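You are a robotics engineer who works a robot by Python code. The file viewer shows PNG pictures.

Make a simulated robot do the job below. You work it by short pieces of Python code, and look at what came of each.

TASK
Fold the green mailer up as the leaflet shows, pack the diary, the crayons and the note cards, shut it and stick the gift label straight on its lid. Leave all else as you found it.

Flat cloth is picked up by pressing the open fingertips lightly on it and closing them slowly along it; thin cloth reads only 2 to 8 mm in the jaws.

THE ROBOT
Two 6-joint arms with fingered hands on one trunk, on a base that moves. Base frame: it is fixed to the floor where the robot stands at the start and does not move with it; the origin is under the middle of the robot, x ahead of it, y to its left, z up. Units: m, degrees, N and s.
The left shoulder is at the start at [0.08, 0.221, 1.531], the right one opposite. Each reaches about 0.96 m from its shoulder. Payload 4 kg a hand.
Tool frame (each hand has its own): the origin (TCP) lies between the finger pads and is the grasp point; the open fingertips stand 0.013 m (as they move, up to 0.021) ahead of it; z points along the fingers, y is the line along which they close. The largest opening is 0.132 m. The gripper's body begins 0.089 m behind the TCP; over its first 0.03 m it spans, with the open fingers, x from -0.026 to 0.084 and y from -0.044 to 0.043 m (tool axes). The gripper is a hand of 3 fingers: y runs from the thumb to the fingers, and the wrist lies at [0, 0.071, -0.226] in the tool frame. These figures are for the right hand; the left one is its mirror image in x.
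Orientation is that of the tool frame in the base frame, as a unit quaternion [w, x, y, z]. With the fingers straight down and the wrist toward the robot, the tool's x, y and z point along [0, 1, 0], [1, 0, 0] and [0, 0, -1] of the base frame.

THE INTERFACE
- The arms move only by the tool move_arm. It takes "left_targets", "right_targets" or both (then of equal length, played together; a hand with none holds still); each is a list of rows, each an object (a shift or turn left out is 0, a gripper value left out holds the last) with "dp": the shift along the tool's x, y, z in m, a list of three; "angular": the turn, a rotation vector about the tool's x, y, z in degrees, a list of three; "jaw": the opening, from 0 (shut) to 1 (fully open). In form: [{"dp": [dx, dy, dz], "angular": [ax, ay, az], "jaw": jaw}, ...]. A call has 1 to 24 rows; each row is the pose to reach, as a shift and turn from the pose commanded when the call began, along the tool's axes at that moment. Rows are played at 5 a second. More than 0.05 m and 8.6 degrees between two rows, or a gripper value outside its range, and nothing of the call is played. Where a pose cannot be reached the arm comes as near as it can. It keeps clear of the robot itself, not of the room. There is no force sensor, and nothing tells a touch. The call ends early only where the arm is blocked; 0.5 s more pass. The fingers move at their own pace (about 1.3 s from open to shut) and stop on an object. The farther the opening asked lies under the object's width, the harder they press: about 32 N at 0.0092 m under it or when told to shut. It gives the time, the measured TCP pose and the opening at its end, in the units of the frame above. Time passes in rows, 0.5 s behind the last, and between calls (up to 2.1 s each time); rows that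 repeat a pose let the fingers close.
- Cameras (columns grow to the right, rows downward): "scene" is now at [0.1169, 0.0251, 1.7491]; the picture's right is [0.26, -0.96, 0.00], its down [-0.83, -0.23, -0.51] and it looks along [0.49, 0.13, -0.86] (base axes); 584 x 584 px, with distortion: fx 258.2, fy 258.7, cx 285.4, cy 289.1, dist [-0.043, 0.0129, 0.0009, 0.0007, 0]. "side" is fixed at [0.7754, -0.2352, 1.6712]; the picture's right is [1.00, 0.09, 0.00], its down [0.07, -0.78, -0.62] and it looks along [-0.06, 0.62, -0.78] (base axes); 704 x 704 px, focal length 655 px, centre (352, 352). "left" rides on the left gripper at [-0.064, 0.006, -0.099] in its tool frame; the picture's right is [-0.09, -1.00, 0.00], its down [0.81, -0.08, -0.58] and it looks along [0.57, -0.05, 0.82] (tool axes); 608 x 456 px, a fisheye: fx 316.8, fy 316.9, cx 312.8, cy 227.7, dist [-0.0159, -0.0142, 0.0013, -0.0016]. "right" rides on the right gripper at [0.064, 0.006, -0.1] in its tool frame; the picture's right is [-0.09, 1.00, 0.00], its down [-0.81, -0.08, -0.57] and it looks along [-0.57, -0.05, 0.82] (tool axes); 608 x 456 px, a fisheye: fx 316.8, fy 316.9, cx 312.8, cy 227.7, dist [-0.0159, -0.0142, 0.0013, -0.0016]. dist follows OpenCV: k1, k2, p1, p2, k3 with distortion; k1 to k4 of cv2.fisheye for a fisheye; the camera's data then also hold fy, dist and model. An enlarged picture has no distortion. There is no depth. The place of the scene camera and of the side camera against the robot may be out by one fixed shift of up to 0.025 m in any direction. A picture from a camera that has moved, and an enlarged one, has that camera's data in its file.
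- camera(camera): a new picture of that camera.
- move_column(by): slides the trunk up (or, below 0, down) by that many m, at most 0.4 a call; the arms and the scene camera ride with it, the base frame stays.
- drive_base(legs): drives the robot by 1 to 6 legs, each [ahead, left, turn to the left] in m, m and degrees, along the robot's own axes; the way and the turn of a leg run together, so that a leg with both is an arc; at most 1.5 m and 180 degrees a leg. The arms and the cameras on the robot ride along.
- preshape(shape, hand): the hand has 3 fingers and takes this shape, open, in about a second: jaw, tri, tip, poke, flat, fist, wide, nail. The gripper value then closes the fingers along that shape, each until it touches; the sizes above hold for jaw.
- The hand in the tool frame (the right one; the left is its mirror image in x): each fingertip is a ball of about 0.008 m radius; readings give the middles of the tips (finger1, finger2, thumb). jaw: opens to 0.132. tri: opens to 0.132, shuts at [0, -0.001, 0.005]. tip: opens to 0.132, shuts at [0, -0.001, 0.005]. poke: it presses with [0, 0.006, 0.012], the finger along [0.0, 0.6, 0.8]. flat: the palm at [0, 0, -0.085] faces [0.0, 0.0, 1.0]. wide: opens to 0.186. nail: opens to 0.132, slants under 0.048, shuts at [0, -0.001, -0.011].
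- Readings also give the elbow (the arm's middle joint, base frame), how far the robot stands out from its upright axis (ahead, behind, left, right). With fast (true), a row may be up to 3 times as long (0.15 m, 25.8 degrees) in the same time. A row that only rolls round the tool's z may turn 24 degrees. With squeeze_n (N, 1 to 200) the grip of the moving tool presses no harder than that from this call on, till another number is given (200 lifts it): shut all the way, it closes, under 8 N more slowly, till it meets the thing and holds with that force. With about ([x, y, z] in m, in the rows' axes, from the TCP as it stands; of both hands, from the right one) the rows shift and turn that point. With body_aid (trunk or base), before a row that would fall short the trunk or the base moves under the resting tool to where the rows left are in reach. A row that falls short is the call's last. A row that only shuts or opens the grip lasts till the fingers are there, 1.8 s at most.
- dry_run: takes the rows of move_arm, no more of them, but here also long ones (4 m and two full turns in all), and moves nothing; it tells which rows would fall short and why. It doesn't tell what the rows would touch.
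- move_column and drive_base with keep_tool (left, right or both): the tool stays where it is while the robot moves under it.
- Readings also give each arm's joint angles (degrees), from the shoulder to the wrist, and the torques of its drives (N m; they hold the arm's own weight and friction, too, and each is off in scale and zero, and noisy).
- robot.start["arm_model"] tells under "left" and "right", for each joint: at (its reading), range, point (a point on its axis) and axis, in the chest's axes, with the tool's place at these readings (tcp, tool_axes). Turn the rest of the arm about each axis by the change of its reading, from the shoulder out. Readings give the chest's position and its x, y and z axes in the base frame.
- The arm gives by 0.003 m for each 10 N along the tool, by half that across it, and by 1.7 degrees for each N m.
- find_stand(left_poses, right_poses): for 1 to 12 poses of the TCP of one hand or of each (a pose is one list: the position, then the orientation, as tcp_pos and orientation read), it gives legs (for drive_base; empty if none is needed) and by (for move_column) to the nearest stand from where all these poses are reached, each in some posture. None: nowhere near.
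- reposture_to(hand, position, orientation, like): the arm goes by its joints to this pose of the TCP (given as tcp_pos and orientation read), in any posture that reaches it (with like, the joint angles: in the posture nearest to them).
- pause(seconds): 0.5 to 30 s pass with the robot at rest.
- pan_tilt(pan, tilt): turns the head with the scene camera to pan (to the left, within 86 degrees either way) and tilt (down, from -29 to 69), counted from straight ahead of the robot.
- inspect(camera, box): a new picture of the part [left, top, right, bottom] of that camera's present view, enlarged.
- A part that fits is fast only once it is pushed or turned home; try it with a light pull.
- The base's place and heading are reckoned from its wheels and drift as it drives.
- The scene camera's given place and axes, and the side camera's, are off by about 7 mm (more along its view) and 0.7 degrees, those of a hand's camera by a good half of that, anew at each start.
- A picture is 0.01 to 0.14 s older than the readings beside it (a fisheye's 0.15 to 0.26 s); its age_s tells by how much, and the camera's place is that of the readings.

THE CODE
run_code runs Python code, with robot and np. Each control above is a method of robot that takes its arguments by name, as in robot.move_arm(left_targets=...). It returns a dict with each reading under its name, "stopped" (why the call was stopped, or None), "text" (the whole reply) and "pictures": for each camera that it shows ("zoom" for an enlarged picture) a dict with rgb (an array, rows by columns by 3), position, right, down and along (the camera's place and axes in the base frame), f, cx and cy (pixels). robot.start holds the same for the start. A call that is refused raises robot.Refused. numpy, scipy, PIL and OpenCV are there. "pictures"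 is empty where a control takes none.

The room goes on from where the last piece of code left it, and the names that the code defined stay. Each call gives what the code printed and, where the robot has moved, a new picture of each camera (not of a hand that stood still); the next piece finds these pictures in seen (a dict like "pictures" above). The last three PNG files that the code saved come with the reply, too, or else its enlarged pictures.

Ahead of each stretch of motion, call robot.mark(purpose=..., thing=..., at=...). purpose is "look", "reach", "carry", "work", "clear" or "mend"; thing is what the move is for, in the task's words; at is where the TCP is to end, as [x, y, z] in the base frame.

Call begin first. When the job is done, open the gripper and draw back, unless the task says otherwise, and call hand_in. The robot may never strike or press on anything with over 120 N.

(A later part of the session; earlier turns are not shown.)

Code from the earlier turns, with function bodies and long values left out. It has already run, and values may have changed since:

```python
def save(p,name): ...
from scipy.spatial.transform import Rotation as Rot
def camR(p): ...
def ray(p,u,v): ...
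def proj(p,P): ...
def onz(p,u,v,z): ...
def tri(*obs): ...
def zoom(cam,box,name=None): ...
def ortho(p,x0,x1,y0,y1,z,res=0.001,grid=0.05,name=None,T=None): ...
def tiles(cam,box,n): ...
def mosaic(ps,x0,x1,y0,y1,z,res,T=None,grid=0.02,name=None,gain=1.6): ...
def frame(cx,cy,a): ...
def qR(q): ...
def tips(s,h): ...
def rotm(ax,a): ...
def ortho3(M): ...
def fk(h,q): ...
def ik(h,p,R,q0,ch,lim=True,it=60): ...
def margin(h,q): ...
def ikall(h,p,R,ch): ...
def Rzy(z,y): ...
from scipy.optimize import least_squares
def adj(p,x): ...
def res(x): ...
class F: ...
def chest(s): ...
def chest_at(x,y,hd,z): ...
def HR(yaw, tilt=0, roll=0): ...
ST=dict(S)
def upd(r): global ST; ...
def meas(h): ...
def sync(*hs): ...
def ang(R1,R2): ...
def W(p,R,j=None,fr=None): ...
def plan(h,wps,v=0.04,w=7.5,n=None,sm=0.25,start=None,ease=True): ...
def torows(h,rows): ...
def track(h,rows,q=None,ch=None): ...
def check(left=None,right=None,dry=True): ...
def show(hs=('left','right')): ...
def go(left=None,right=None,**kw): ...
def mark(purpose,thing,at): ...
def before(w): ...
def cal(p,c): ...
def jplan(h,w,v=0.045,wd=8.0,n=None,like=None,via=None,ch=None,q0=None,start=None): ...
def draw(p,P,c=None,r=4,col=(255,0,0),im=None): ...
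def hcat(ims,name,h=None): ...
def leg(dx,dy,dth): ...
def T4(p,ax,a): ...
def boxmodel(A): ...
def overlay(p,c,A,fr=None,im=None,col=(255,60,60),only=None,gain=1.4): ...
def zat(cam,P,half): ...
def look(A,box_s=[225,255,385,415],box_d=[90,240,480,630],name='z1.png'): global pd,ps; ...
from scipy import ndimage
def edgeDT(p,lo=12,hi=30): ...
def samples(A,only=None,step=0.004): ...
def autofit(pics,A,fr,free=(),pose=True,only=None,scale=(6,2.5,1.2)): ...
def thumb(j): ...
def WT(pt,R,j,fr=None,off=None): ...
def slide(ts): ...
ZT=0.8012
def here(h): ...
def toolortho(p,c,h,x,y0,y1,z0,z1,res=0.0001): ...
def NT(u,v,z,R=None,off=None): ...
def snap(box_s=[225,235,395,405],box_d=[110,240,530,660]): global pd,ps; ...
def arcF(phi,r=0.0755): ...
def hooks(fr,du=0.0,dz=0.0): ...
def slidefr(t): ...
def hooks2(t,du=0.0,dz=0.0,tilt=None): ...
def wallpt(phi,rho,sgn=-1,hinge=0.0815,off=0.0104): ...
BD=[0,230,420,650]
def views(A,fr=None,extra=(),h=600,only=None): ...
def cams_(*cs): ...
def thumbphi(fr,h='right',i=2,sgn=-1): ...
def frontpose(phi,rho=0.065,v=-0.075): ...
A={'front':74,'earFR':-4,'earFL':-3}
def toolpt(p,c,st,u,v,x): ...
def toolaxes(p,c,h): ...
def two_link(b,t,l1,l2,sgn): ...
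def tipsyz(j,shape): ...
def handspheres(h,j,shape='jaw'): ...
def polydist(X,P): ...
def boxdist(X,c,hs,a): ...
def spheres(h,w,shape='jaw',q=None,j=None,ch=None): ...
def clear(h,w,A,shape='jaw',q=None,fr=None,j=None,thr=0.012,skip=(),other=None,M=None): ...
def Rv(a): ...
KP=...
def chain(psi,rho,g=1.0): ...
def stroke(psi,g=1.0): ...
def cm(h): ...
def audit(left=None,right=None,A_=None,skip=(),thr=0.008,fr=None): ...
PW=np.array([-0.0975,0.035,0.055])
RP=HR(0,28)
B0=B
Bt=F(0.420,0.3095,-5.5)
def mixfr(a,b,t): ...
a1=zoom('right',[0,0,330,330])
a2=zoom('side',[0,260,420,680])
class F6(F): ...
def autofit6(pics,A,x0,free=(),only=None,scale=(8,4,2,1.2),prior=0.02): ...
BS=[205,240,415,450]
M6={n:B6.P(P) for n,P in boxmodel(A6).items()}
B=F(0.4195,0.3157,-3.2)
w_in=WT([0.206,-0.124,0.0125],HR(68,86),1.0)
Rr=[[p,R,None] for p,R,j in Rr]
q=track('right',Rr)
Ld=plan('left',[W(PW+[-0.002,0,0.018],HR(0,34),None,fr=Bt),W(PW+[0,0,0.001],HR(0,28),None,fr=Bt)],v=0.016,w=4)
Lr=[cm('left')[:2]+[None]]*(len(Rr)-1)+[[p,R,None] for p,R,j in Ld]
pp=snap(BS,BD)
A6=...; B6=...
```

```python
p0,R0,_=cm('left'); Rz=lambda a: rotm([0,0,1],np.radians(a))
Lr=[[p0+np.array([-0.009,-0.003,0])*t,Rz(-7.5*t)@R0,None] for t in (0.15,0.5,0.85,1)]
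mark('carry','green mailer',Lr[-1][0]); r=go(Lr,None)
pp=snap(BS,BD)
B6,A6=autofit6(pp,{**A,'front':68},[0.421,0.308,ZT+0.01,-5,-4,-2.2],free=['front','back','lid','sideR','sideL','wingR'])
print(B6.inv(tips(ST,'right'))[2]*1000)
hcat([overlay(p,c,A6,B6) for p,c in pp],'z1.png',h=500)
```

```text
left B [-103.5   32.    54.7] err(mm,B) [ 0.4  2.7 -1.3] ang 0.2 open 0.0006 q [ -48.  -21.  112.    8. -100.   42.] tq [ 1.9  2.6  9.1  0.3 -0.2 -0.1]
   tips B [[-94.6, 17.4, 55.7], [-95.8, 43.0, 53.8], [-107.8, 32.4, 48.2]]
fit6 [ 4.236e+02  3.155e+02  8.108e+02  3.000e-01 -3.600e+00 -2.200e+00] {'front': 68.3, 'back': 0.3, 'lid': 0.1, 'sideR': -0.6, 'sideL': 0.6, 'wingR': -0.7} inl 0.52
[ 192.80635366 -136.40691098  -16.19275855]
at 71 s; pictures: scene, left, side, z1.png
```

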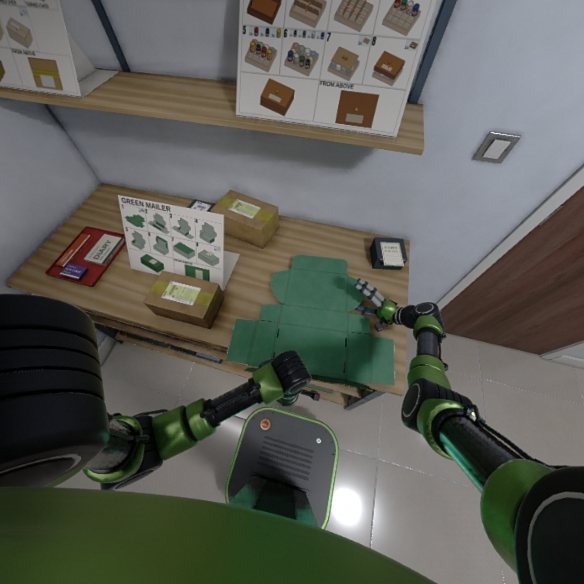

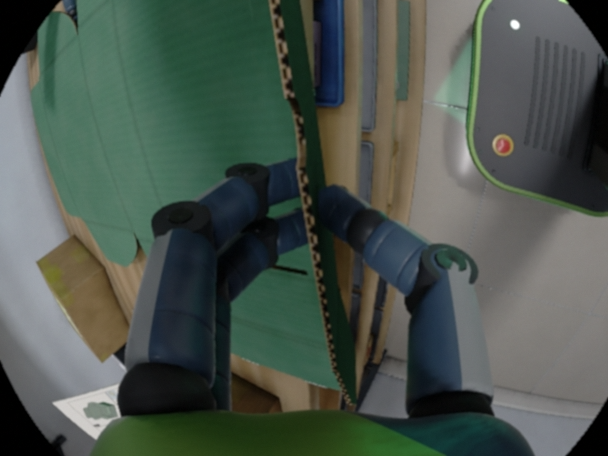

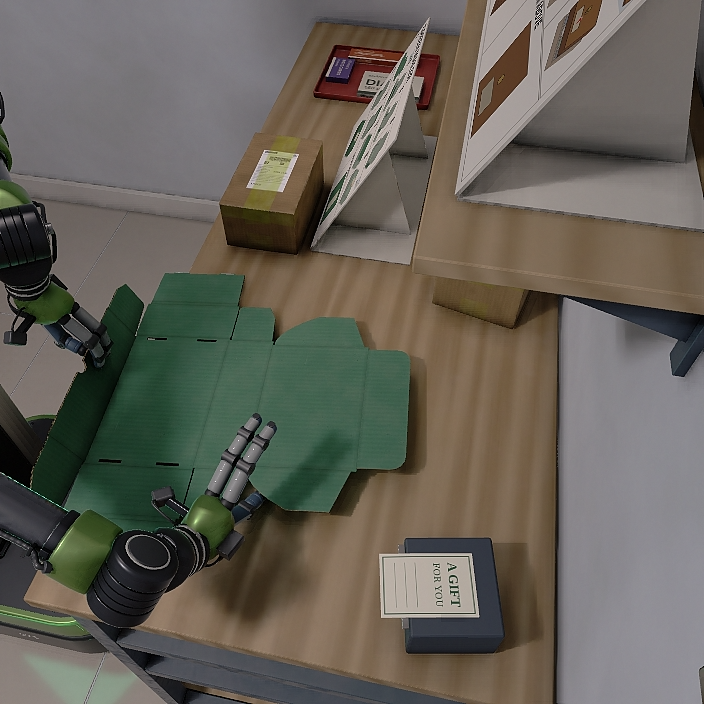

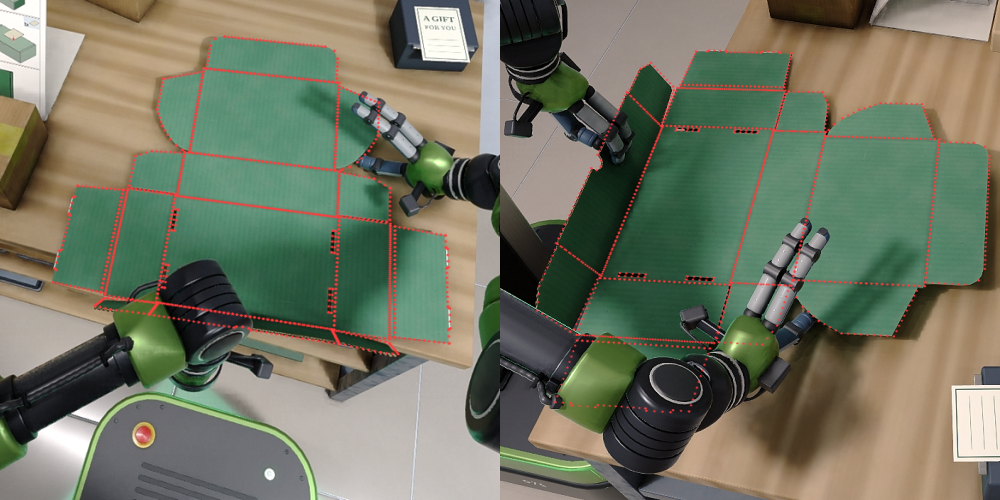

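```python
B=F(0.4236,0.3155,0.3)
def holdpose(u,v,yaw,roll,j,press=0.0055,h='left',fr=None):
    g=1 if h=='right' else -1
    tt,ft=tipsyz(j,'jaw'); T=np.array([[0,*tt],[0.012,*ft],[-0.012,*ft]]); rr=np.array([0.009,0.008,0.008])
    R=HR(yaw,0,roll); ax=np.array([np.sin(np.radians(yaw)),-np.cos(np.radians(yaw)),0])
    for i in range(4):
        z=(T@R.T)[:,2]-rr; R=rotm(ax,(z[0]-z[1:].min())/(ft[0]-tt[0]))@R
    z=(T@R.T)[:,2]-rr; return W([u,v,0.0026-z.min()-press],R,j,fr)
def up(w,dz,j='same'): return [w[0]+np.array([0,0,dz]),w[1],w[2] if j=='same' else j]
hp=holdpose(0.010,0.045,90,-35,0.6); print(B.inv(hp[0]))
p0,R0,_=cm('left')
mark('clear','front wall of the green mailer',p0-R0[:,2]*0.05)
Lr=[[p0,R0,0.25]]+plan('left',[[p0-R0[:,2]*0.05,R0,0.35],W([-0.07,0.045,0.125],HR(50,18,-18),0.5),up(hp,0.06),up(hp,0.022)],v=0.035,start=[p0,R0,0.25])+[up(hp,z) for z in(0.012,0.005,0.001,0)]
if audit(Lr,None,skip=[(a,b) for a in('ttip','ftip') for b in('base','table')]):
    r=go(Lr,None,squeeze_n=200)
    pp=snap(BS,BD); Bm,A2=autofit(pp,{**A,'front':72,'back':12},B,free=['front','back','lid','wingR'])
    print(Bm.inv(tips(ST,'right'))[2]*1000); hcat([overlay(p,c,A2,Bm) for p,c in pp],'z1.png',h=500)
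```

```text
[0.01       0.045      0.01274168]
left 23 rows; min margin 9 err 0.0 min elbow 99.0 max step 8.0 end [-34. -21.  99.  19. -31. 104.]
  near (mm,row): {'l:ftip/front': (3, 0), 'l:fing/base': (4, 22), 'l:thumb/base': (4, 22), 'l:palm/front': (7, 21), 'l:fing/table': (8, 22)}
left B [11.5 45.4 19.3] err(mm,B) [1.5 0.4 6.6] ang 0.68 open 0.078 q [-33. -22.  99.  20. -31. 102.] tq [ 1.2 -2.4 -0.5  0.7 -1.5  1. ]
   tips B [[24.3, 92.5, 25.2], [4.3, 94.4, 10.4], [14.3, -1.1, 12.6]]
fit [0.4243 0.3159 0.8012] 0.95 {'front': np.float64(67.7), 'back': np.float64(8.9), 'lid': np.float64(1.6), 'wingR': np.float64(12.6)} inl 0.54
[ 190.1146169  -139.95626872    9.11279587]
at 77 s; pictures: scene, left, side, z1.png
```

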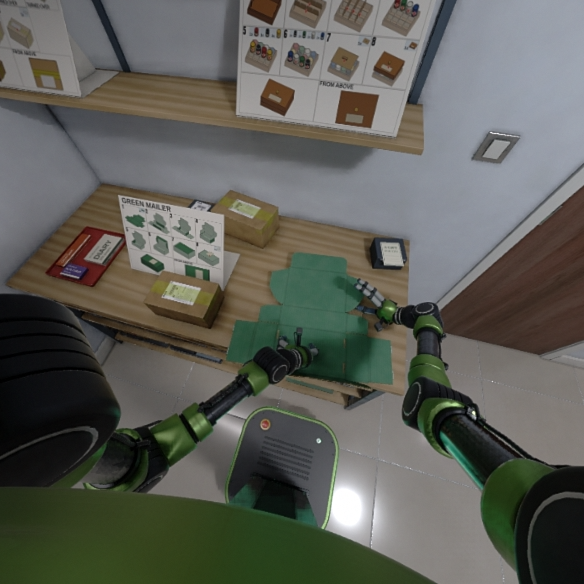

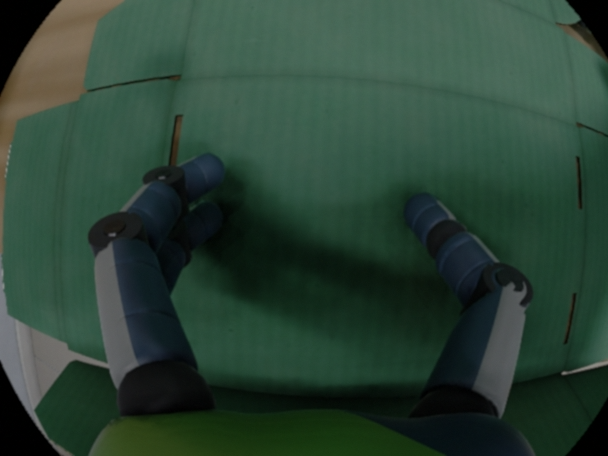

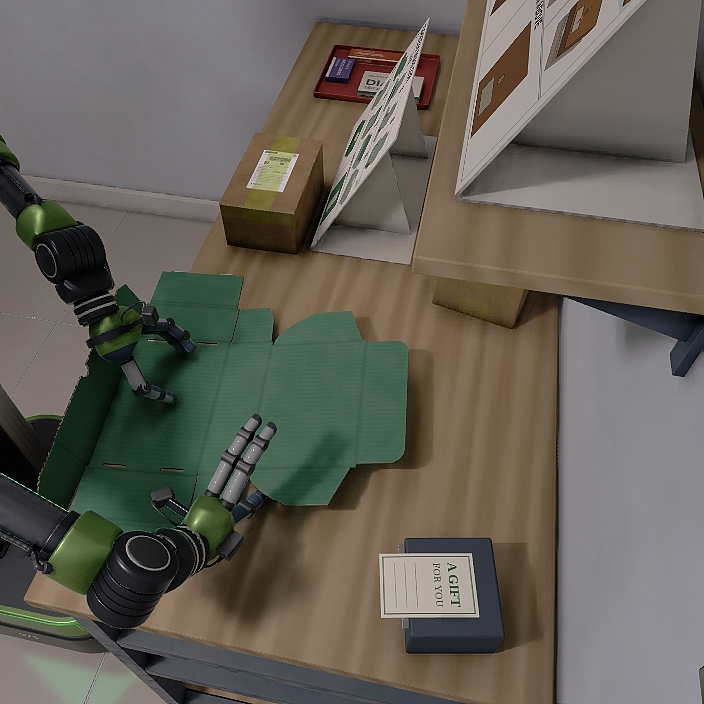

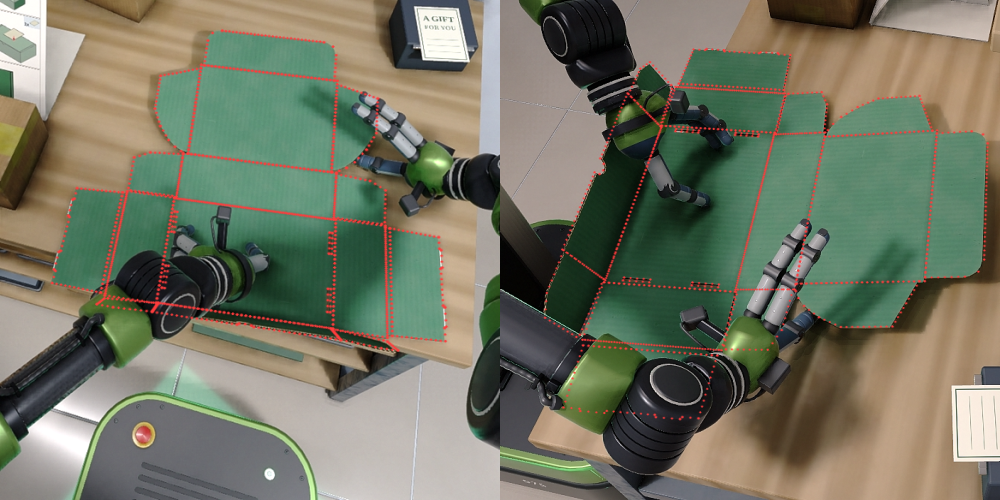

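```python
B=Bm; A={**A,'front':70}
KP=np.array([(11,0.128,-0.122,72,90),(25,0.128,-0.118,80,98),(45,0.128,-0.122,88,101),(62,0.128,-0.130,92,101),(80,0.128,-0.132,94,100),(100,0.124,-0.128,95,97),(115,0.112,-0.112,98,86),(130,0.100,-0.102,98,70),(145,0.090,-0.098,94,58)])
def stroke(psi,g=0.0,rho=None):
    r_,v,yaw,tilt=[np.interp(psi,KP[:,0],KP[:,i]) for i in(1,2,3,4)]; rho=rho or r_
    a=np.radians(psi); c=np.array([0.0815+rho*np.cos(a)+0.0104*np.sin(a),v,0.0013+rho*np.sin(a)-0.0104*np.cos(a)])
    pb,pl=chain(psi,rho,g)
    return WT(c,HR(yaw,tilt),None,off=thumb(1.0)),{**A,'back':pb,'lid':pl}
PS=[11,15,21,29,38,48,58,68,78,88,97,105,110,112]
Rr=[stroke(p)[0] for p in PS]
for g in(0,1): audit(None,Rr,A_=lambda i:stroke(PS[i],g)[1],thr=0.012)
audit([cm('left')]*len(PS),None,A_=lambda i:stroke(PS[i],0.5)[1],skip=[(a,b) for a in('ttip','ftip','fing','thumb') for b in('base','table')],thr=0.015)
```

```text
right 14 rows; min margin 6 err 0.0286 min elbow 8.0 max step 41.0 end [  13.   10.   77.   44. -108. -111.]
  near (mm,row): {'r:ttip/lid': (-1, 13), 'r:thumb/lid': (8, 2), 'r:ttip/wingR': (-1, 12), 'r:thumb/wingR': (-12, 3), 'r:ttip/table': (6, 0), 'r:thumb/table': (12, 0)}
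  STEP too long right 0.022377928644356462 9.079685547005173
  LIMIT right
right 14 rows; min margin 6 err 0.0286 min elbow 8.0 max step 41.0 end [  13.   10.   77.   44. -108. -111.]
  near (mm,row): {'r:ttip/lid': (-1, 12), 'r:thumb/lid': (8, 2), 'r:ttip/wingR': (-1, 11), 'r:thumb/wingR': (-12, 3), 'r:ttip/table': (6, 0), 'r:thumb/table': (12, 0)}
  STEP too long right 0.022377928644356462 9.079685547005173
  LIMIT right
left 14 rows; min margin 45 err 0.0 min elbow 98.0 max step 1.0 end [-34. -21.  98.  20. -32. 103.]
  near (mm,row): {'l:palm/front': (12, 0), 'l:cam/lid': (-5, 13)}
at 77 s; pictures: none, as the robot has not moved
```

```python
KP=np.array([(11,0.124,-0.124,68,88),(25,0.124,-0.118,70,94),(45,0.126,-0.120,76,97),(62,0.128,-0.128,83,99),(80,0.128,-0.132,90,99),(100,0.124,-0.128,95,96),(115,0.112,-0.112,98,86),(130,0.100,-0.102,98,70),(145,0.090,-0.098,94,58)])
PS=[11,15,21,29,38,47,56,65,74,83,92,100,106,108]
Rr=[stroke(p)[0] for p in PS]
ok=audit(None,Rr,A_=lambda i:stroke(PS[i],0.5)[1],thr=0.012)
if ok:
    mark('work','back wall of the green mailer',Rr[-1][0]); r=go(None,Rr); show(['left'])
    BS=[205,225,425,445]; pp=snap(BS,BD); Bm,A2=autofit(pp,{**A,'back':104,'lid':6,'wingR':20},B,free=['front','back','lid','wingR'],scale=(10,5,2,1.2))
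    hcat([overlay(p,c,A2,Bm) for p,c in pp],'z1.png',h=600)
```

```text
right 14 rows; min margin 7 err 0.0 min elbow 37.0 max step 12.0 end [  14.   12.   74.   46. -108. -111.]
  near (mm,row): {'r:ttip/lid': (0, 13), 'r:thumb/lid': (6, 3), 'r:ttip/wingR': (-1, 12), 'r:thumb/wingR': (-12, 6), 'r:ttip/table': (5, 0), 'r:thumb/table': (11, 0)}
right B [  55.2 -121.4  193.3] err(mm,B) [-0.4  2.9  2.7] ang 0.46 open 0.1321 q [  14.   11.   75.   46. -108. -111.] tq [-1.3 11.6  7.   0.2 -0.4 -0.1]
   tips B [[41.6, -117.1, 266.9], [66.3, -114.7, 268.2], [55.5, -116.3, 119.1]]
left B [11.8 45.3 19.2] err(mm,B) [2.  0.8 6.5] ang 0.86 open 0.0733 q [-33. -22.  99.  20. -31. 102.] tq [ 0.7 -2.5 -1.2  1.  -1.5  1.3]
   tips B [[24.5, 89.6, 24.5], [5.4, 94.3, 10.3], [13.6, 2.1, 12.8]]
fit [0.4305 0.3171 0.8012] 3.17 {'front': np.float64(66.7), 'back': np.float64(111.1), 'lid': np.float64(4.1), 'wingR': np.float64(11.3)} inl 0.53
at 81 s; pictures: scene, right, left, side, z1.png
```

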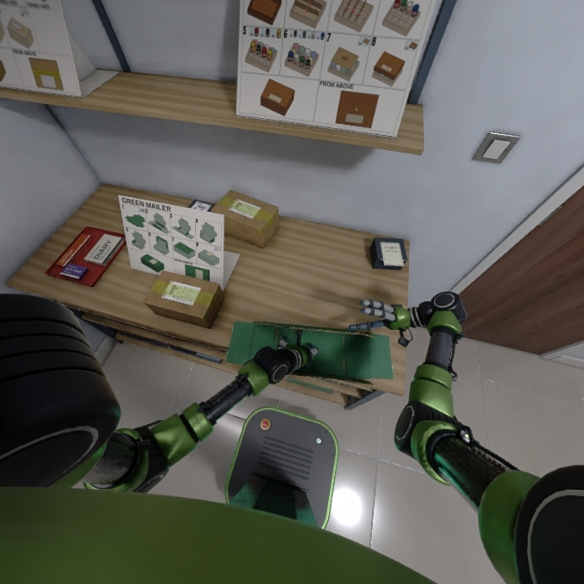

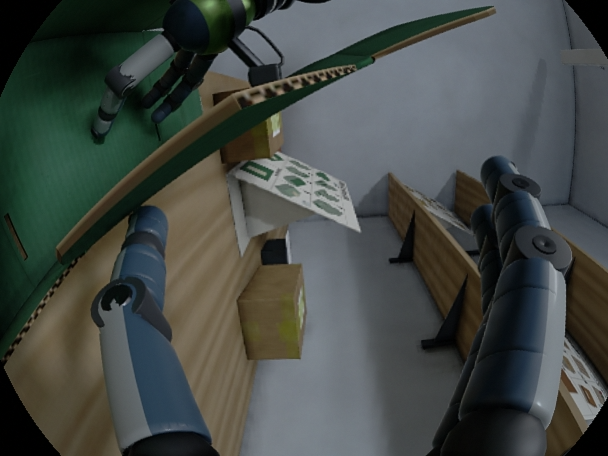

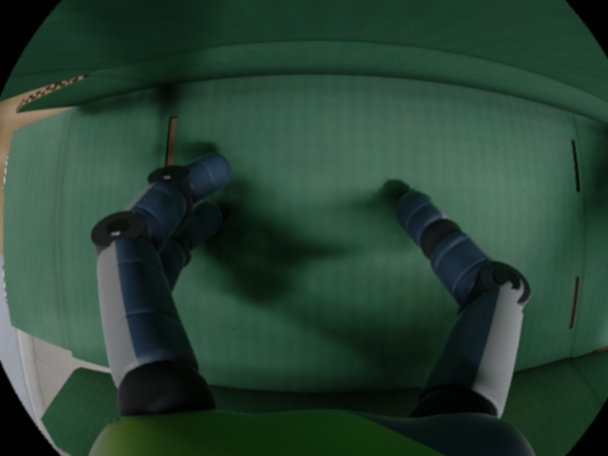

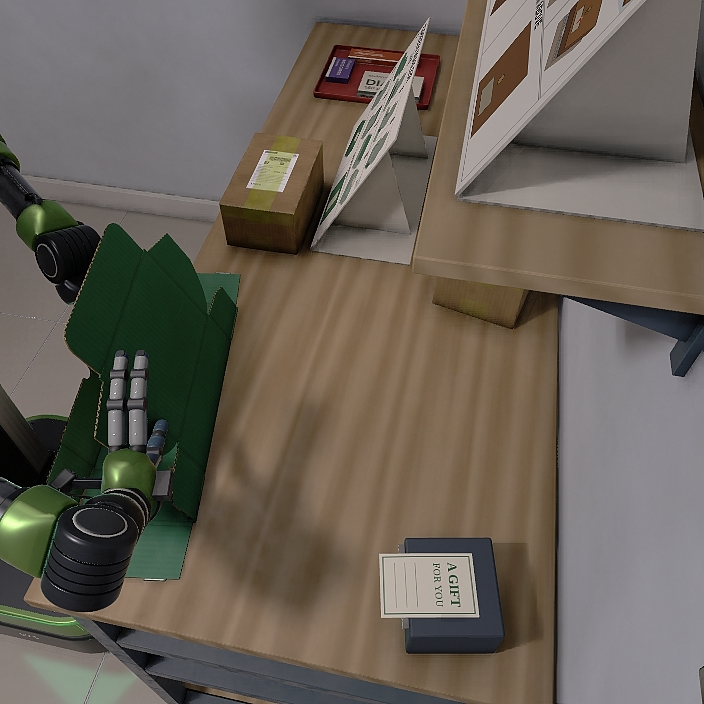

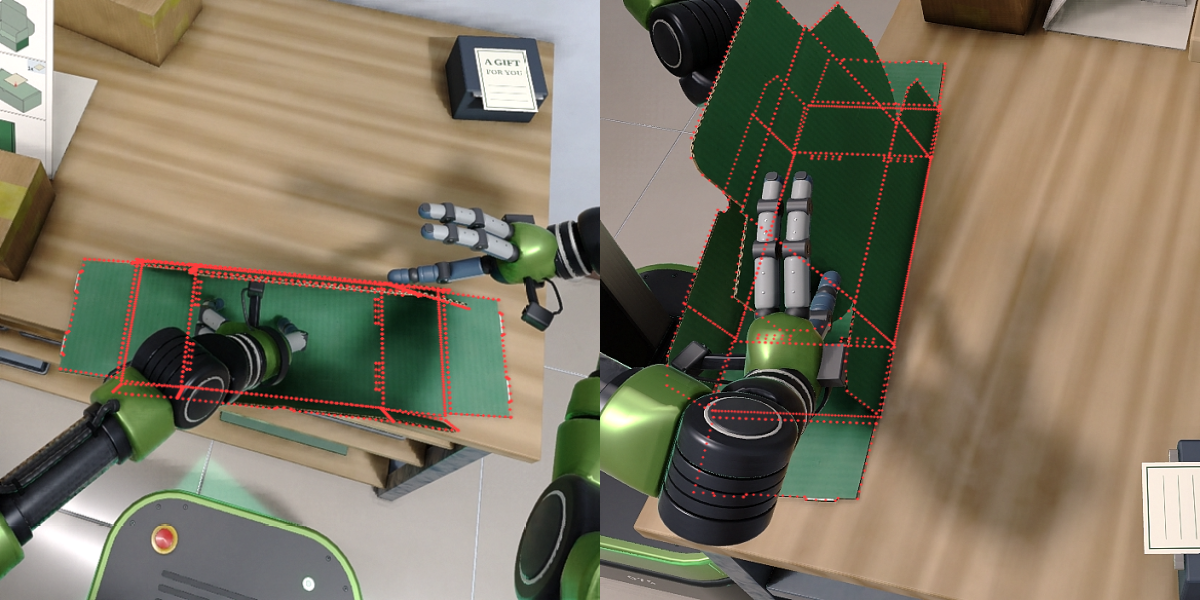

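```python
B=Bm; A={**A,'front':67,'back':56,'lid':1,'wingR':3}
PS=[106,98,88,78,68,61,58]
Rr=[stroke(p)[0] for p in PS]
hp2=holdpose(0.022,0.232,90,-15,0.5,press=0.007)
p0,R0,_=cm('left')
Lm=plan('left',[[p0+[0.006,0.004,0.028],R0,None],up(hp2,0.035),up(hp2,0.018)],v=0.04)+[up(hp2,z) for z in(0.008,0.002,0)]
Lr=[[p0,R0,None]]*6+Lm
sk=[(a,b) for a in('ttip','ftip','fing','thumb') for b in('base','table','sideL','innerL')]
if audit(Lr,Rr,A_=lambda i:{**A,'back':PS[min(i,6)]},skip=sk):
    mark('reach','green mailer',hp2[0]); r=go(Lr,Rr)
    pp=snap(BS,BD); Bm,A2=autofit(pp,{**A,'back':58},B,free=['front','back','lid','wingR'],scale=(10,5,2,1.2))
    hcat([overlay(p,c,A2,Bm) for p,c in pp],'z1.png',h=500)
```

```text
left 16 rows; min margin 33 err 0.0 min elbow 98.0 max step 11.0 end [ 17. -18. 101.  41. -78.  69.]
right 7 rows; min margin 7 err 0.0 min elbow 44.0 max step 7.0 end [  13.   27.   44.   56.  -91. -113.]
  near (mm,row): {'r:ttip/lid': (2, 0), 'r:ttip/wingR': (1, 0), 'r:thumb/wingR': (-9, 6)}
left B [ 21.9 232.7  18.3] err(mm,B) [-0.1  0.7  8.3] ang 0.17 open 0.0652 q [ 17. -18. 102.  40. -79.  70.] tq [ 0.6 -1.2 -1.5 -0.3  0.3  0. ]
   tips B [[35.4, 273.7, 17.7], [11.6, 274.4, 10.9], [22.8, 191.9, 13.2]]
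right B [ 153.7 -142.4  176.3] err(mm,B) [-1.9 -1.5 -0.5] ang 0.31 open 0.1321 q [  13.   27.   43.   56.  -91. -114.] tq [-1.3 17.   6.9  0.8 -0.3 -0.1]
   tips B [[140.3, -144.9, 250.0], [164.7, -149.2, 251.2], [156.5, -127.7, 102.6]]
fit [0.4215 0.3217 0.8012] 0.49 {'front': np.float64(67.5), 'back': np.float64(52.5), 'lid': np.float64(2.1), 'wingR': np.float64(10.0)} inl 0.64
at 85 s; pictures: scene, right, left, side, z1.png
```

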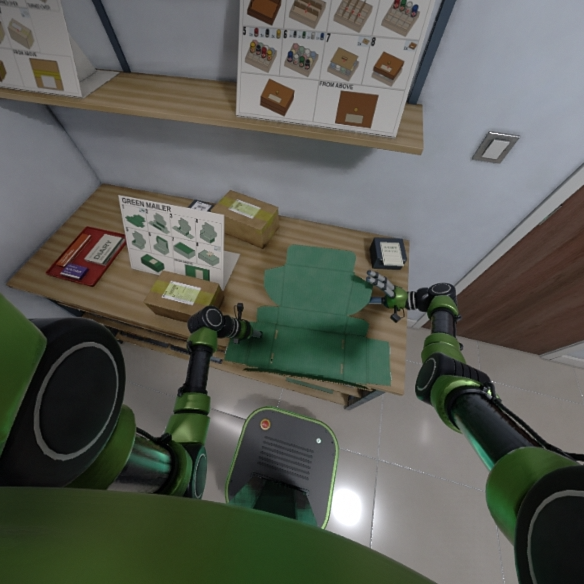

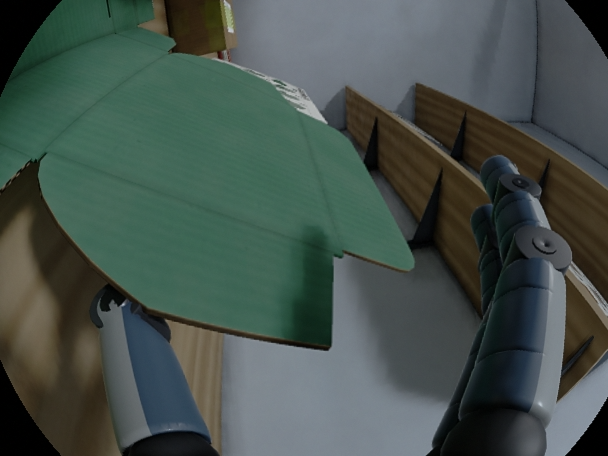

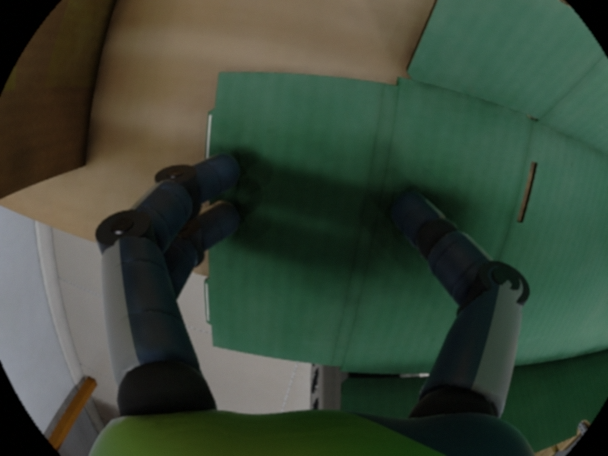

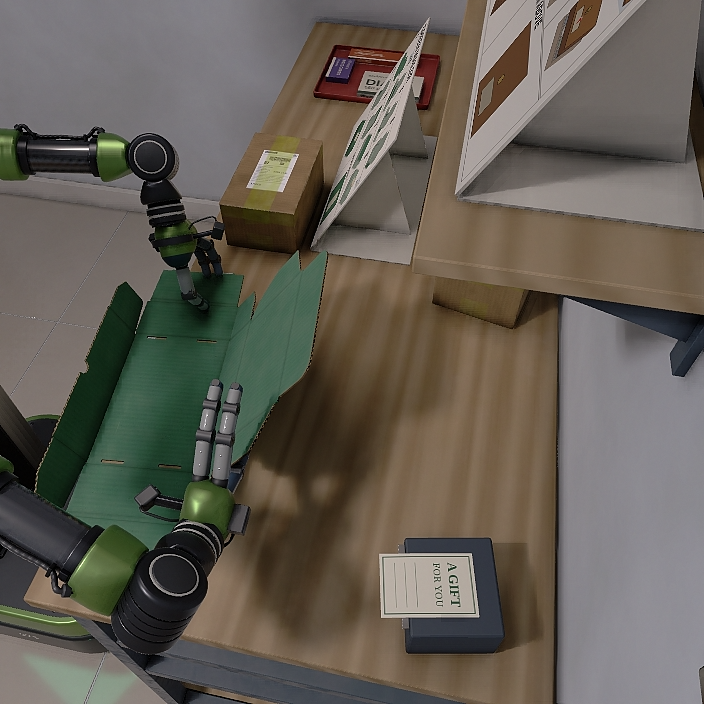

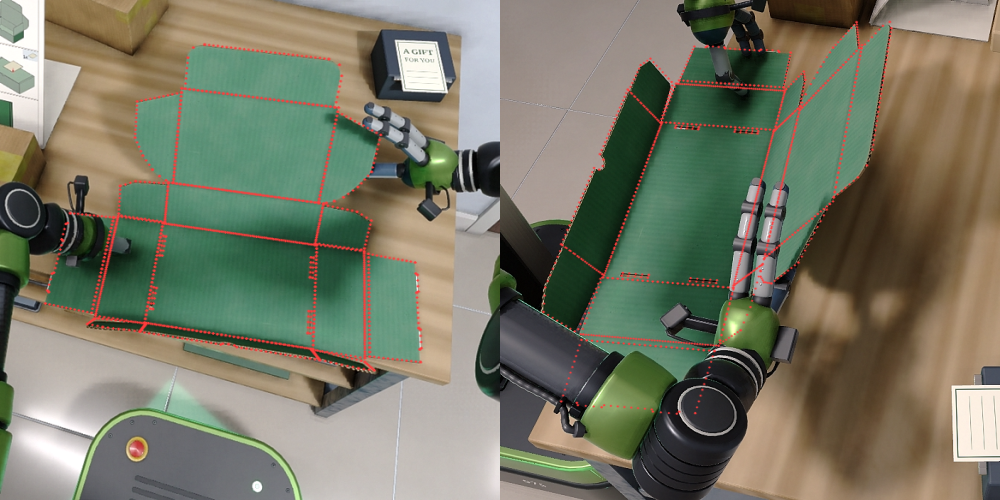

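```python
B=Bm
KP[-3:]=[(115,0.118,-0.112,98,86),(130,0.108,-0.102,98,70),(145,0.100,-0.098,94,58)]
PS=[57,64,73,83,93,102,109,116,122,128,133,137,139]
Rr=[stroke(p)[0] for p in PS]
ok=audit(None,Rr,A_=lambda i:stroke(PS[i],0.2)[1],thr=0.008); audit([cm('left')]*len(PS),None,A_=lambda i:stroke(PS[i]+3,0.2)[1],skip=sk)
if ok:
    mark('work','back wall of the green mailer',Rr[-1][0]); r=go(None,Rr); show(['left'])
    pp=snap(BS,BD); Bm,A2=autofit(pp,{**A,'back':134,'lid':5},B,free=['back','lid'],only=['back','lid','tuck','inner','wing'],scale=(12,6,2,1.2))
    hcat([overlay(p,c,A2,Bm) for p,c in pp],'z1.png',h=560)
```

```text
right 13 rows; min margin 7 err 0.0 min elbow 53.0 max step 10.0 end [  -0.   -3.  101.   23. -102.  -98.]
  near (mm,row): {'r:ttip/lid': (-1, 7), 'r:ttip/wingR': (0, 5), 'r:thumb/wingR': (-9, 0), 'r:thumb/lid': (5, 8)}
left 13 rows; min margin 37 err 0.0 min elbow 101.0 max step 1.0 end [ 17. -18. 101.  41. -78.  69.]
  near (mm,row): {'l:palm/wingL': (-5, 8), 'l:thumb/wingL': (6, 10), 'l:thumb/earBL': (2, 12)}
right B [  5.  -76.5 147.7] err(mm,B) [-2.5 -7.1  2.9] ang 2.58 open 0.1321 q [  -0.   -3.  102.   20. -103.  -98.] tq [-6.   4.6  5.9  3.5 -0.3  0.1]
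   tips B [[-11.6, -35.9, 208.5], [13.1, -33.3, 209.7], [8.2, -113.0, 77.6]]
left B [ 20.2 228.9  18.6] err(mm,B) [0.1 0.9 8.6] ang 0.26 open 0.0653 q [ 18. -18. 102.  40. -79.  69.] tq [ 0.4 -2.2 -1.9  0.4 -0.3  0.2]
   tips B [[31.7, 270.6, 18.1], [7.8, 270.1, 11.3], [23.1, 188.2, 13.4]]
fit [0.4217 0.3225 0.8012] 0.29 {'back': np.float64(112.9), 'lid': np.float64(44.3)} inl 0.43
at 88 s; pictures: scene, right, side, z1.png
```

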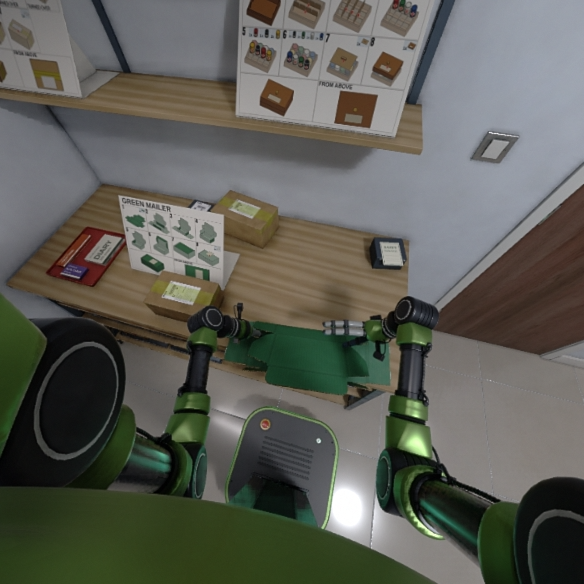

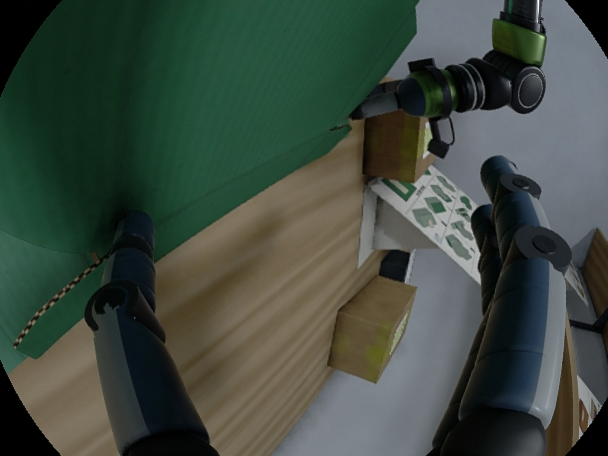

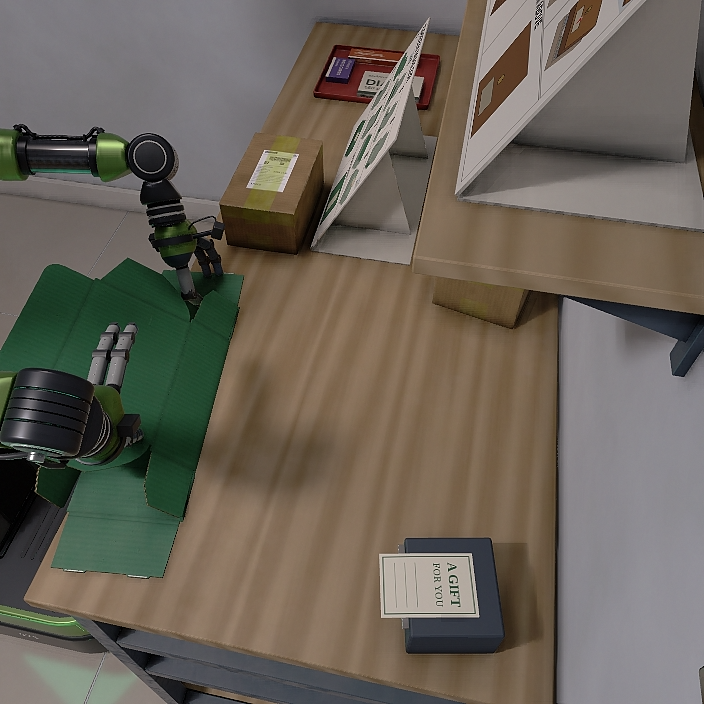

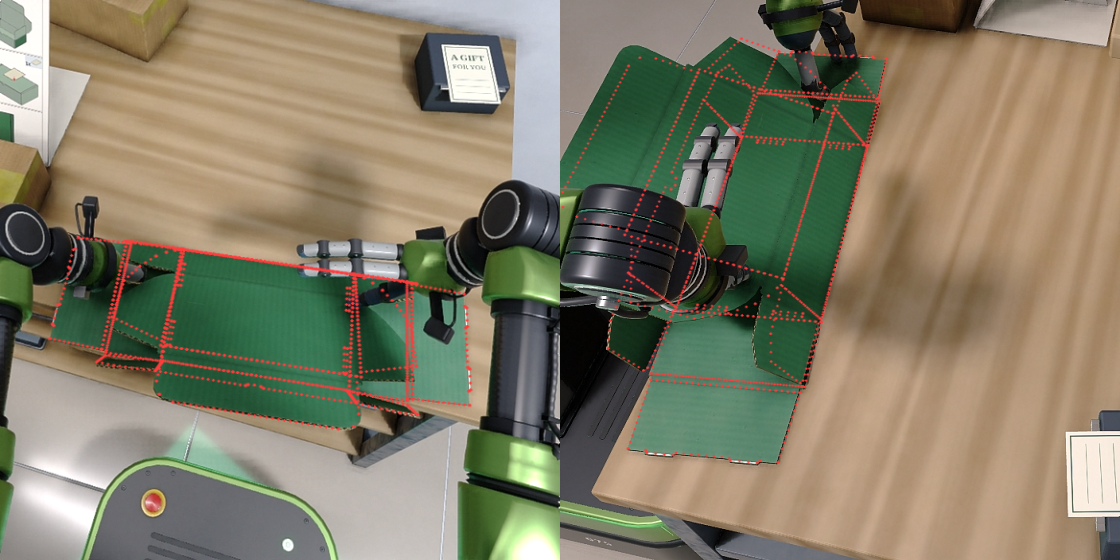

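```python
def gridfit(pp,A,fr,grid,free,only=None,pose=True):
    import itertools
    D=[(cal(p,c),edgeDT(p)) for p,c in pp]; best=[]
    for vals in itertools.product(*grid.values()):
        A2={**A,**dict(zip(grid,vals))}; P=fr.P(samples(A2,only,0.008)); s=0
        for q,d in D:
            uv=proj(q,P); s+=np.minimum(ndimage.map_coordinates(d,[uv[:,1],uv[:,0]],order=1,mode='constant',cval=30),5).mean()
        best.append((s,vals))
    best.sort(); print(best[:3])
    return autofit(pp,{**A,**dict(zip(grid,best[0][1]))},fr,free=free,only=only,pose=pose,scale=(3,1.5))
Bm,A2=gridfit(pp,A,F(0.4217,0.3225,0.3),{'back':range(115,150,3),'lid':range(-6,45,3)},['back','lid','wingR','earBR','earBL','wingL'],only=['back','lid','tuck','inner','wing','earB'])
a5=zoom('right',[30,150,230,350]); hcat([overlay(p,c,A2,Bm,only=['back','lid','tuck','inner','wing','earB']) for p,c in pp]+[(255*(a5['rgb']/255.)**0.5).astype(np.uint8)],'z1.png',h=560)
```

```text
[(np.float64(4.41557868839573), (115, -3)), (np.float64(4.72397389846485), (115, -6)), (np.float64(4.91357318000888), (139, 6))]
fit [0.4217 0.3217 0.8012] 0.25 {'back': np.float64(112.9), 'lid': np.float64(-0.5), 'wingR': np.float64(4.3), 'earBR': np.float64(1.0), 'earBL': np.float64(0.6), 'wingL': np.float64(2.0)} inl 0.61
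at 88 s; pictures: z1.png
```

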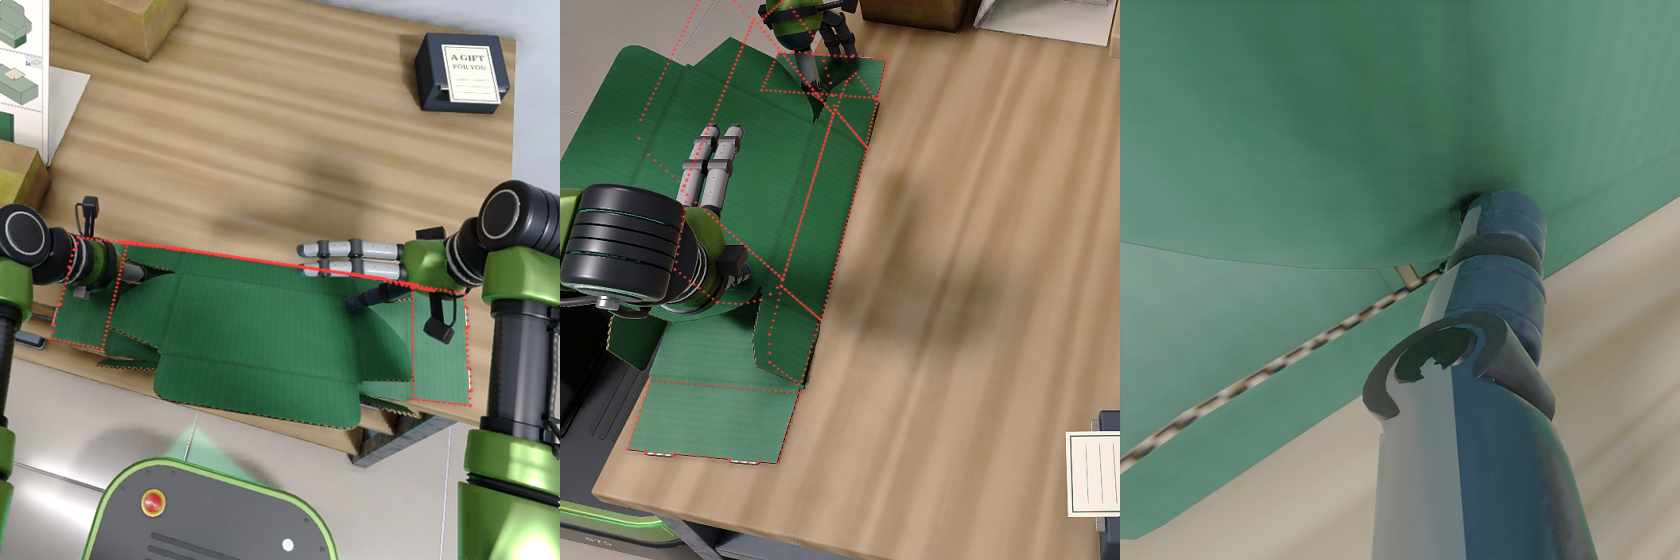

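```python
Bm,A2=autofit(pp,{**A,'back':139,'lid':6,'wingR':5},F(0.4217,0.3225,0.3),free=['back','lid','wingR','earBR','wingL'],only=['back','lid','tuck','inner','wing','earB'],scale=(3,1.5))
hcat([overlay(p,c,A2,Bm,only=['back','lid','tuck','inner','wing','earB']) for p,c in pp],'z1.png',h=560)
```

```text
fit [0.4223 0.3225 0.8012] 0.15 {'back': np.float64(138.2), 'lid': np.float64(7.4), 'wingR': np.float64(8.6), 'earBR': np.float64(-1.2), 'wingL': np.float64(1.1)} inl 0.51
at 88 s; pictures: z1.png
```

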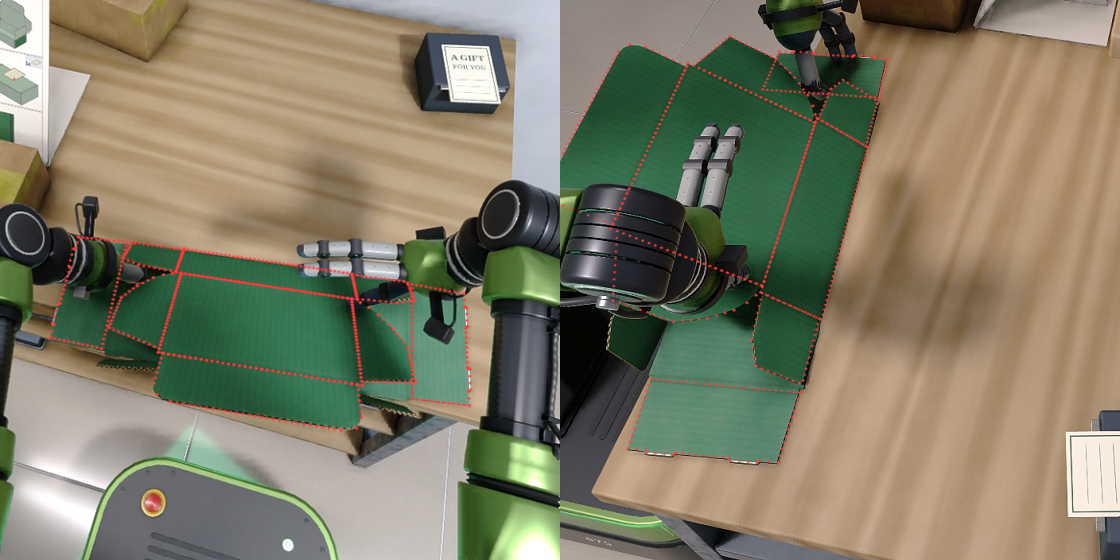

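```python
B=F(0.4220,0.3225,0.2)
def shift(w,d): return [w[0]+B.R@np.array(d,float),w[1],w[2]]
PS=[138,133,126,119,111,102,92,81,71,62,55,51]
dv=[-0.014,-0.02,-0.018,-0.014,-0.01,-0.005,-0.005,-0.008,-0.014,-0.02,-0.026,-0.03]
Rr=[shift(stroke(p)[0],[0,d,0]) for p,d in zip(PS,dv)]
if audit(None,Rr,A_=lambda i:{**A,'back':max(PS[i],58),'lid':2,'wingR':5}):
    mark('clear','back wall of the green mailer',Rr[-1][0]); r=go(None,Rr)
    pp=snap(BS,BD); Bm,A2=autofit(pp,{**A,'back':60},B,free=['front','back','lid','wingR','earBR','earBL','earFR'],scale=(8,4,2,1.2))
    hcat([overlay(p,c,A2,Bm) for p,c in pp],'z1.png',h=500)
```

```text
right 12 rows; min margin 6 err 0.0 min elbow 48.0 max step 8.0 end [  17.   23.   48.   56.  -89. -111.]
  near (mm,row): {'r:ttip/lid': (0, 0), 'r:ttip/wingR': (0, 0), 'r:thumb/wingR': (1, 9)}
right B [ 167.4 -166.6  168.2] err(mm,B) [ 0.9 -0.1  1.9] ang 0.26 open 0.1321 q [  17.   23.   48.   56.  -89. -111.] tq [-0.3 15.4  7.6  0.6 -0.2  0. ]
   tips B [[154.5, -167.4, 242.0], [178.7, -172.9, 243.1], [170.2, -153.9, 93.9]]
fit [0.4211 0.3213 0.8012] 0.25 {'front': np.float64(67.4), 'back': np.float64(61.8), 'lid': np.float64(-4.4), 'wingR': np.float64(7.7), 'earBR': np.float64(2.2), 'earBL': np.float64(-1.2), 'earFR': np.float64(-7.3)} inl 0.59
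at 91 s; pictures: scene, right, side, z1.png
```

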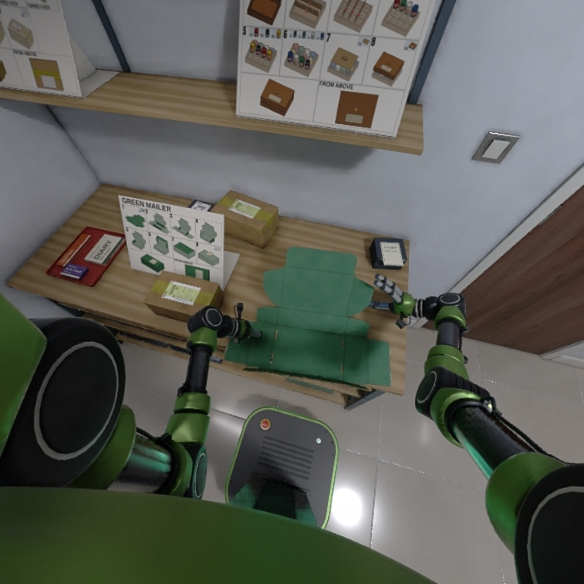

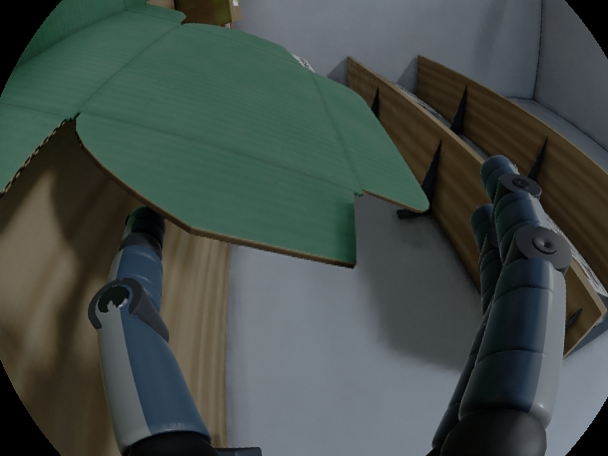

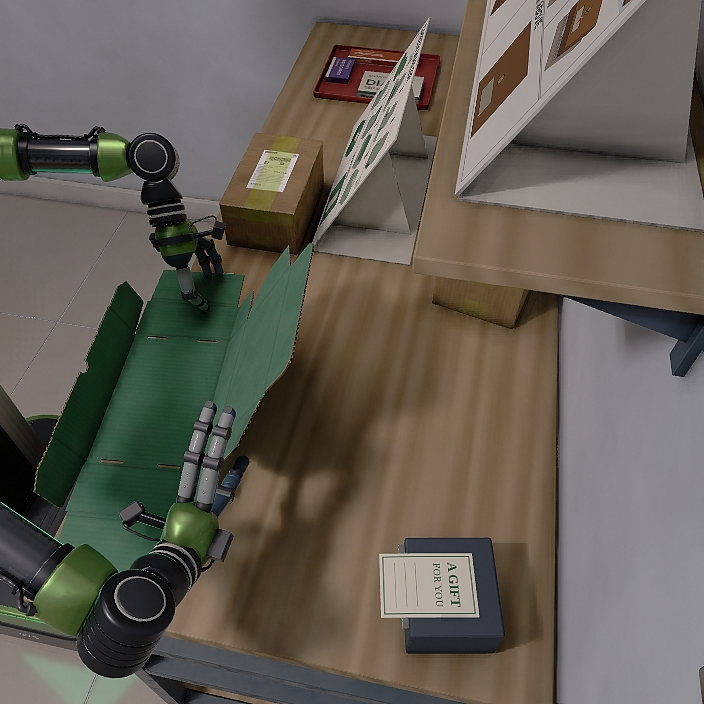

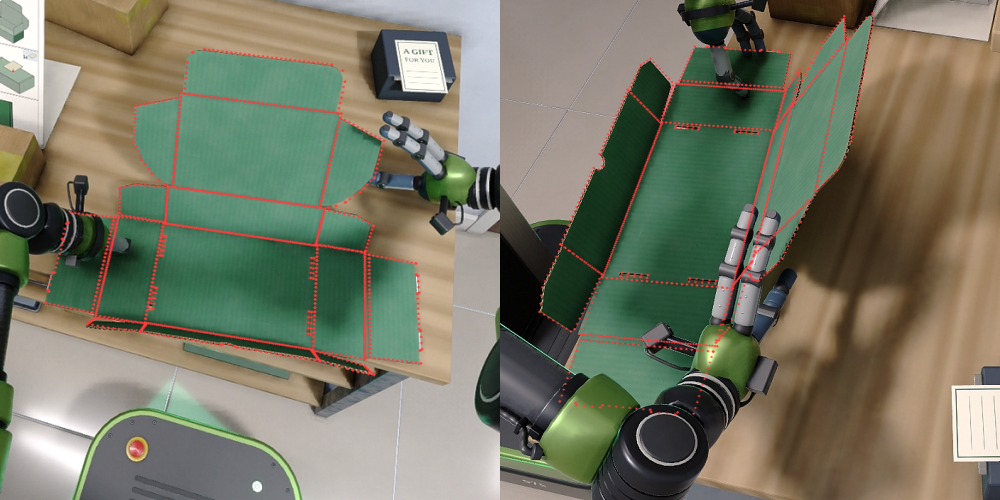

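```python
TH=0.0013; FLAT=boxmodel({})
B=F(0.4213,0.3216,0.25); A={'front':67.4,'back':60.5,'lid':-2,'wingR':6,'earFR':-6,'earFL':-3,'earBR':0,'earBL':0}
def panelpt(A_,n,uv):
    boxmodel(A_); M=boxmodel.T[n]; return (M@np.array([uv[0],uv[1],0,1]))[:3]/1000+[0,0,TH], M[:3,2]
def touch(h,A_,n,uv,R,j,side=-1,digit='t',shape='jaw',fr=None,gap=0.0,parts=None):
    """pose whose thumb (or finger) touches panel n at flat point uv, from its outer side (side=-1)"""
    P=boxmodel(A_)[n]; p,nn=panelpt(A_,n,uv); nn=nn*side
    nm,C,r=handspheres(h,j,shape); m=np.isin(nm,parts or (['ttip','thumb'] if digit=='t' else ['ftip','fing']))
    off=C[nm==digit+'tip'].mean(0); t=0.06
    while t>0:
        X=p+nn*(t-0.0005)+(C[m]-off)@R.T
        if (polydist(X,P)-r[m]).min()<gap: break
        t-=0.0005
    touch.t=t
    return W(p+nn*t-R@off,R,j,fr)
def earpose(h,name,th,yaw,tilt,hh=36,s=55,roll=0,j=1.0,gap=0.0,A_=None):
    g=1 if name[-1]=='L' else -1; f=1 if name[3]=='B' else -1
    A2={**(A_ or A),name:th}; w=touch(h,A2,name,(f*(81.5+hh),g*(123+s)),HR(yaw,tilt,roll),j,gap=gap); w[2]=None
    return w,A2
def thumbB(w,j=1.0): return (B.inv(w[0]+w[1]@thumb(j))*1000).round()
TE=[0,12,28,45,62,79,96,112,126,137,143]
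def earBR(th): return earpose('right','earBR',th,np.interp(th,[0,60,143],[85,84,58]),np.interp(th,[0,60,143],[84,72,52]))
for th in TE:
    w,A2=earBR(th); print(th,thumbB(w),round(touch.t*1000,1),clear('right',w,A2,j=1.0,thr=0.01))
```

```text
0 [ 117. -178.   23.] 20.0 {'ttip/earBR': 10, 'thumb/earBR': 0}
12 [ 102. -180.   31.] 15.0 {'ttip/earBR': 5, 'thumb/earBR': 0}
28 [  85. -176.   41.] 10.5 {'ttip/earBR': 0, 'thumb/earBR': 1}
45 [  72. -169.   49.] 10.5 {'ttip/earBR': 0, 'thumb/earBR': 4}
62 [  61. -158.   54.] 10.5 {'ttip/earBR': 0, 'thumb/earBR': 7}
79 [  54. -144.   59.] 10.5 {'ttip/earBR': 0, 'thumb/earBR': 8}
96 [  51. -128.   60.] 10.5 {'ttip/earBR': 0, 'thumb/earBR': 10}
112 [  51. -112.   60.] 10.5 {'ttip/earBR': 0}
126 [ 55. -99.  58.] 10.5 {'ttip/earBR': 0}
137 [ 60. -90.  55.] 10.5 {'ttip/earBR': 0}
143 [ 63. -85.  53.] 10.5 {'ttip/earBR': 0}
at 91 s; pictures: none, as the robot has not moved
```

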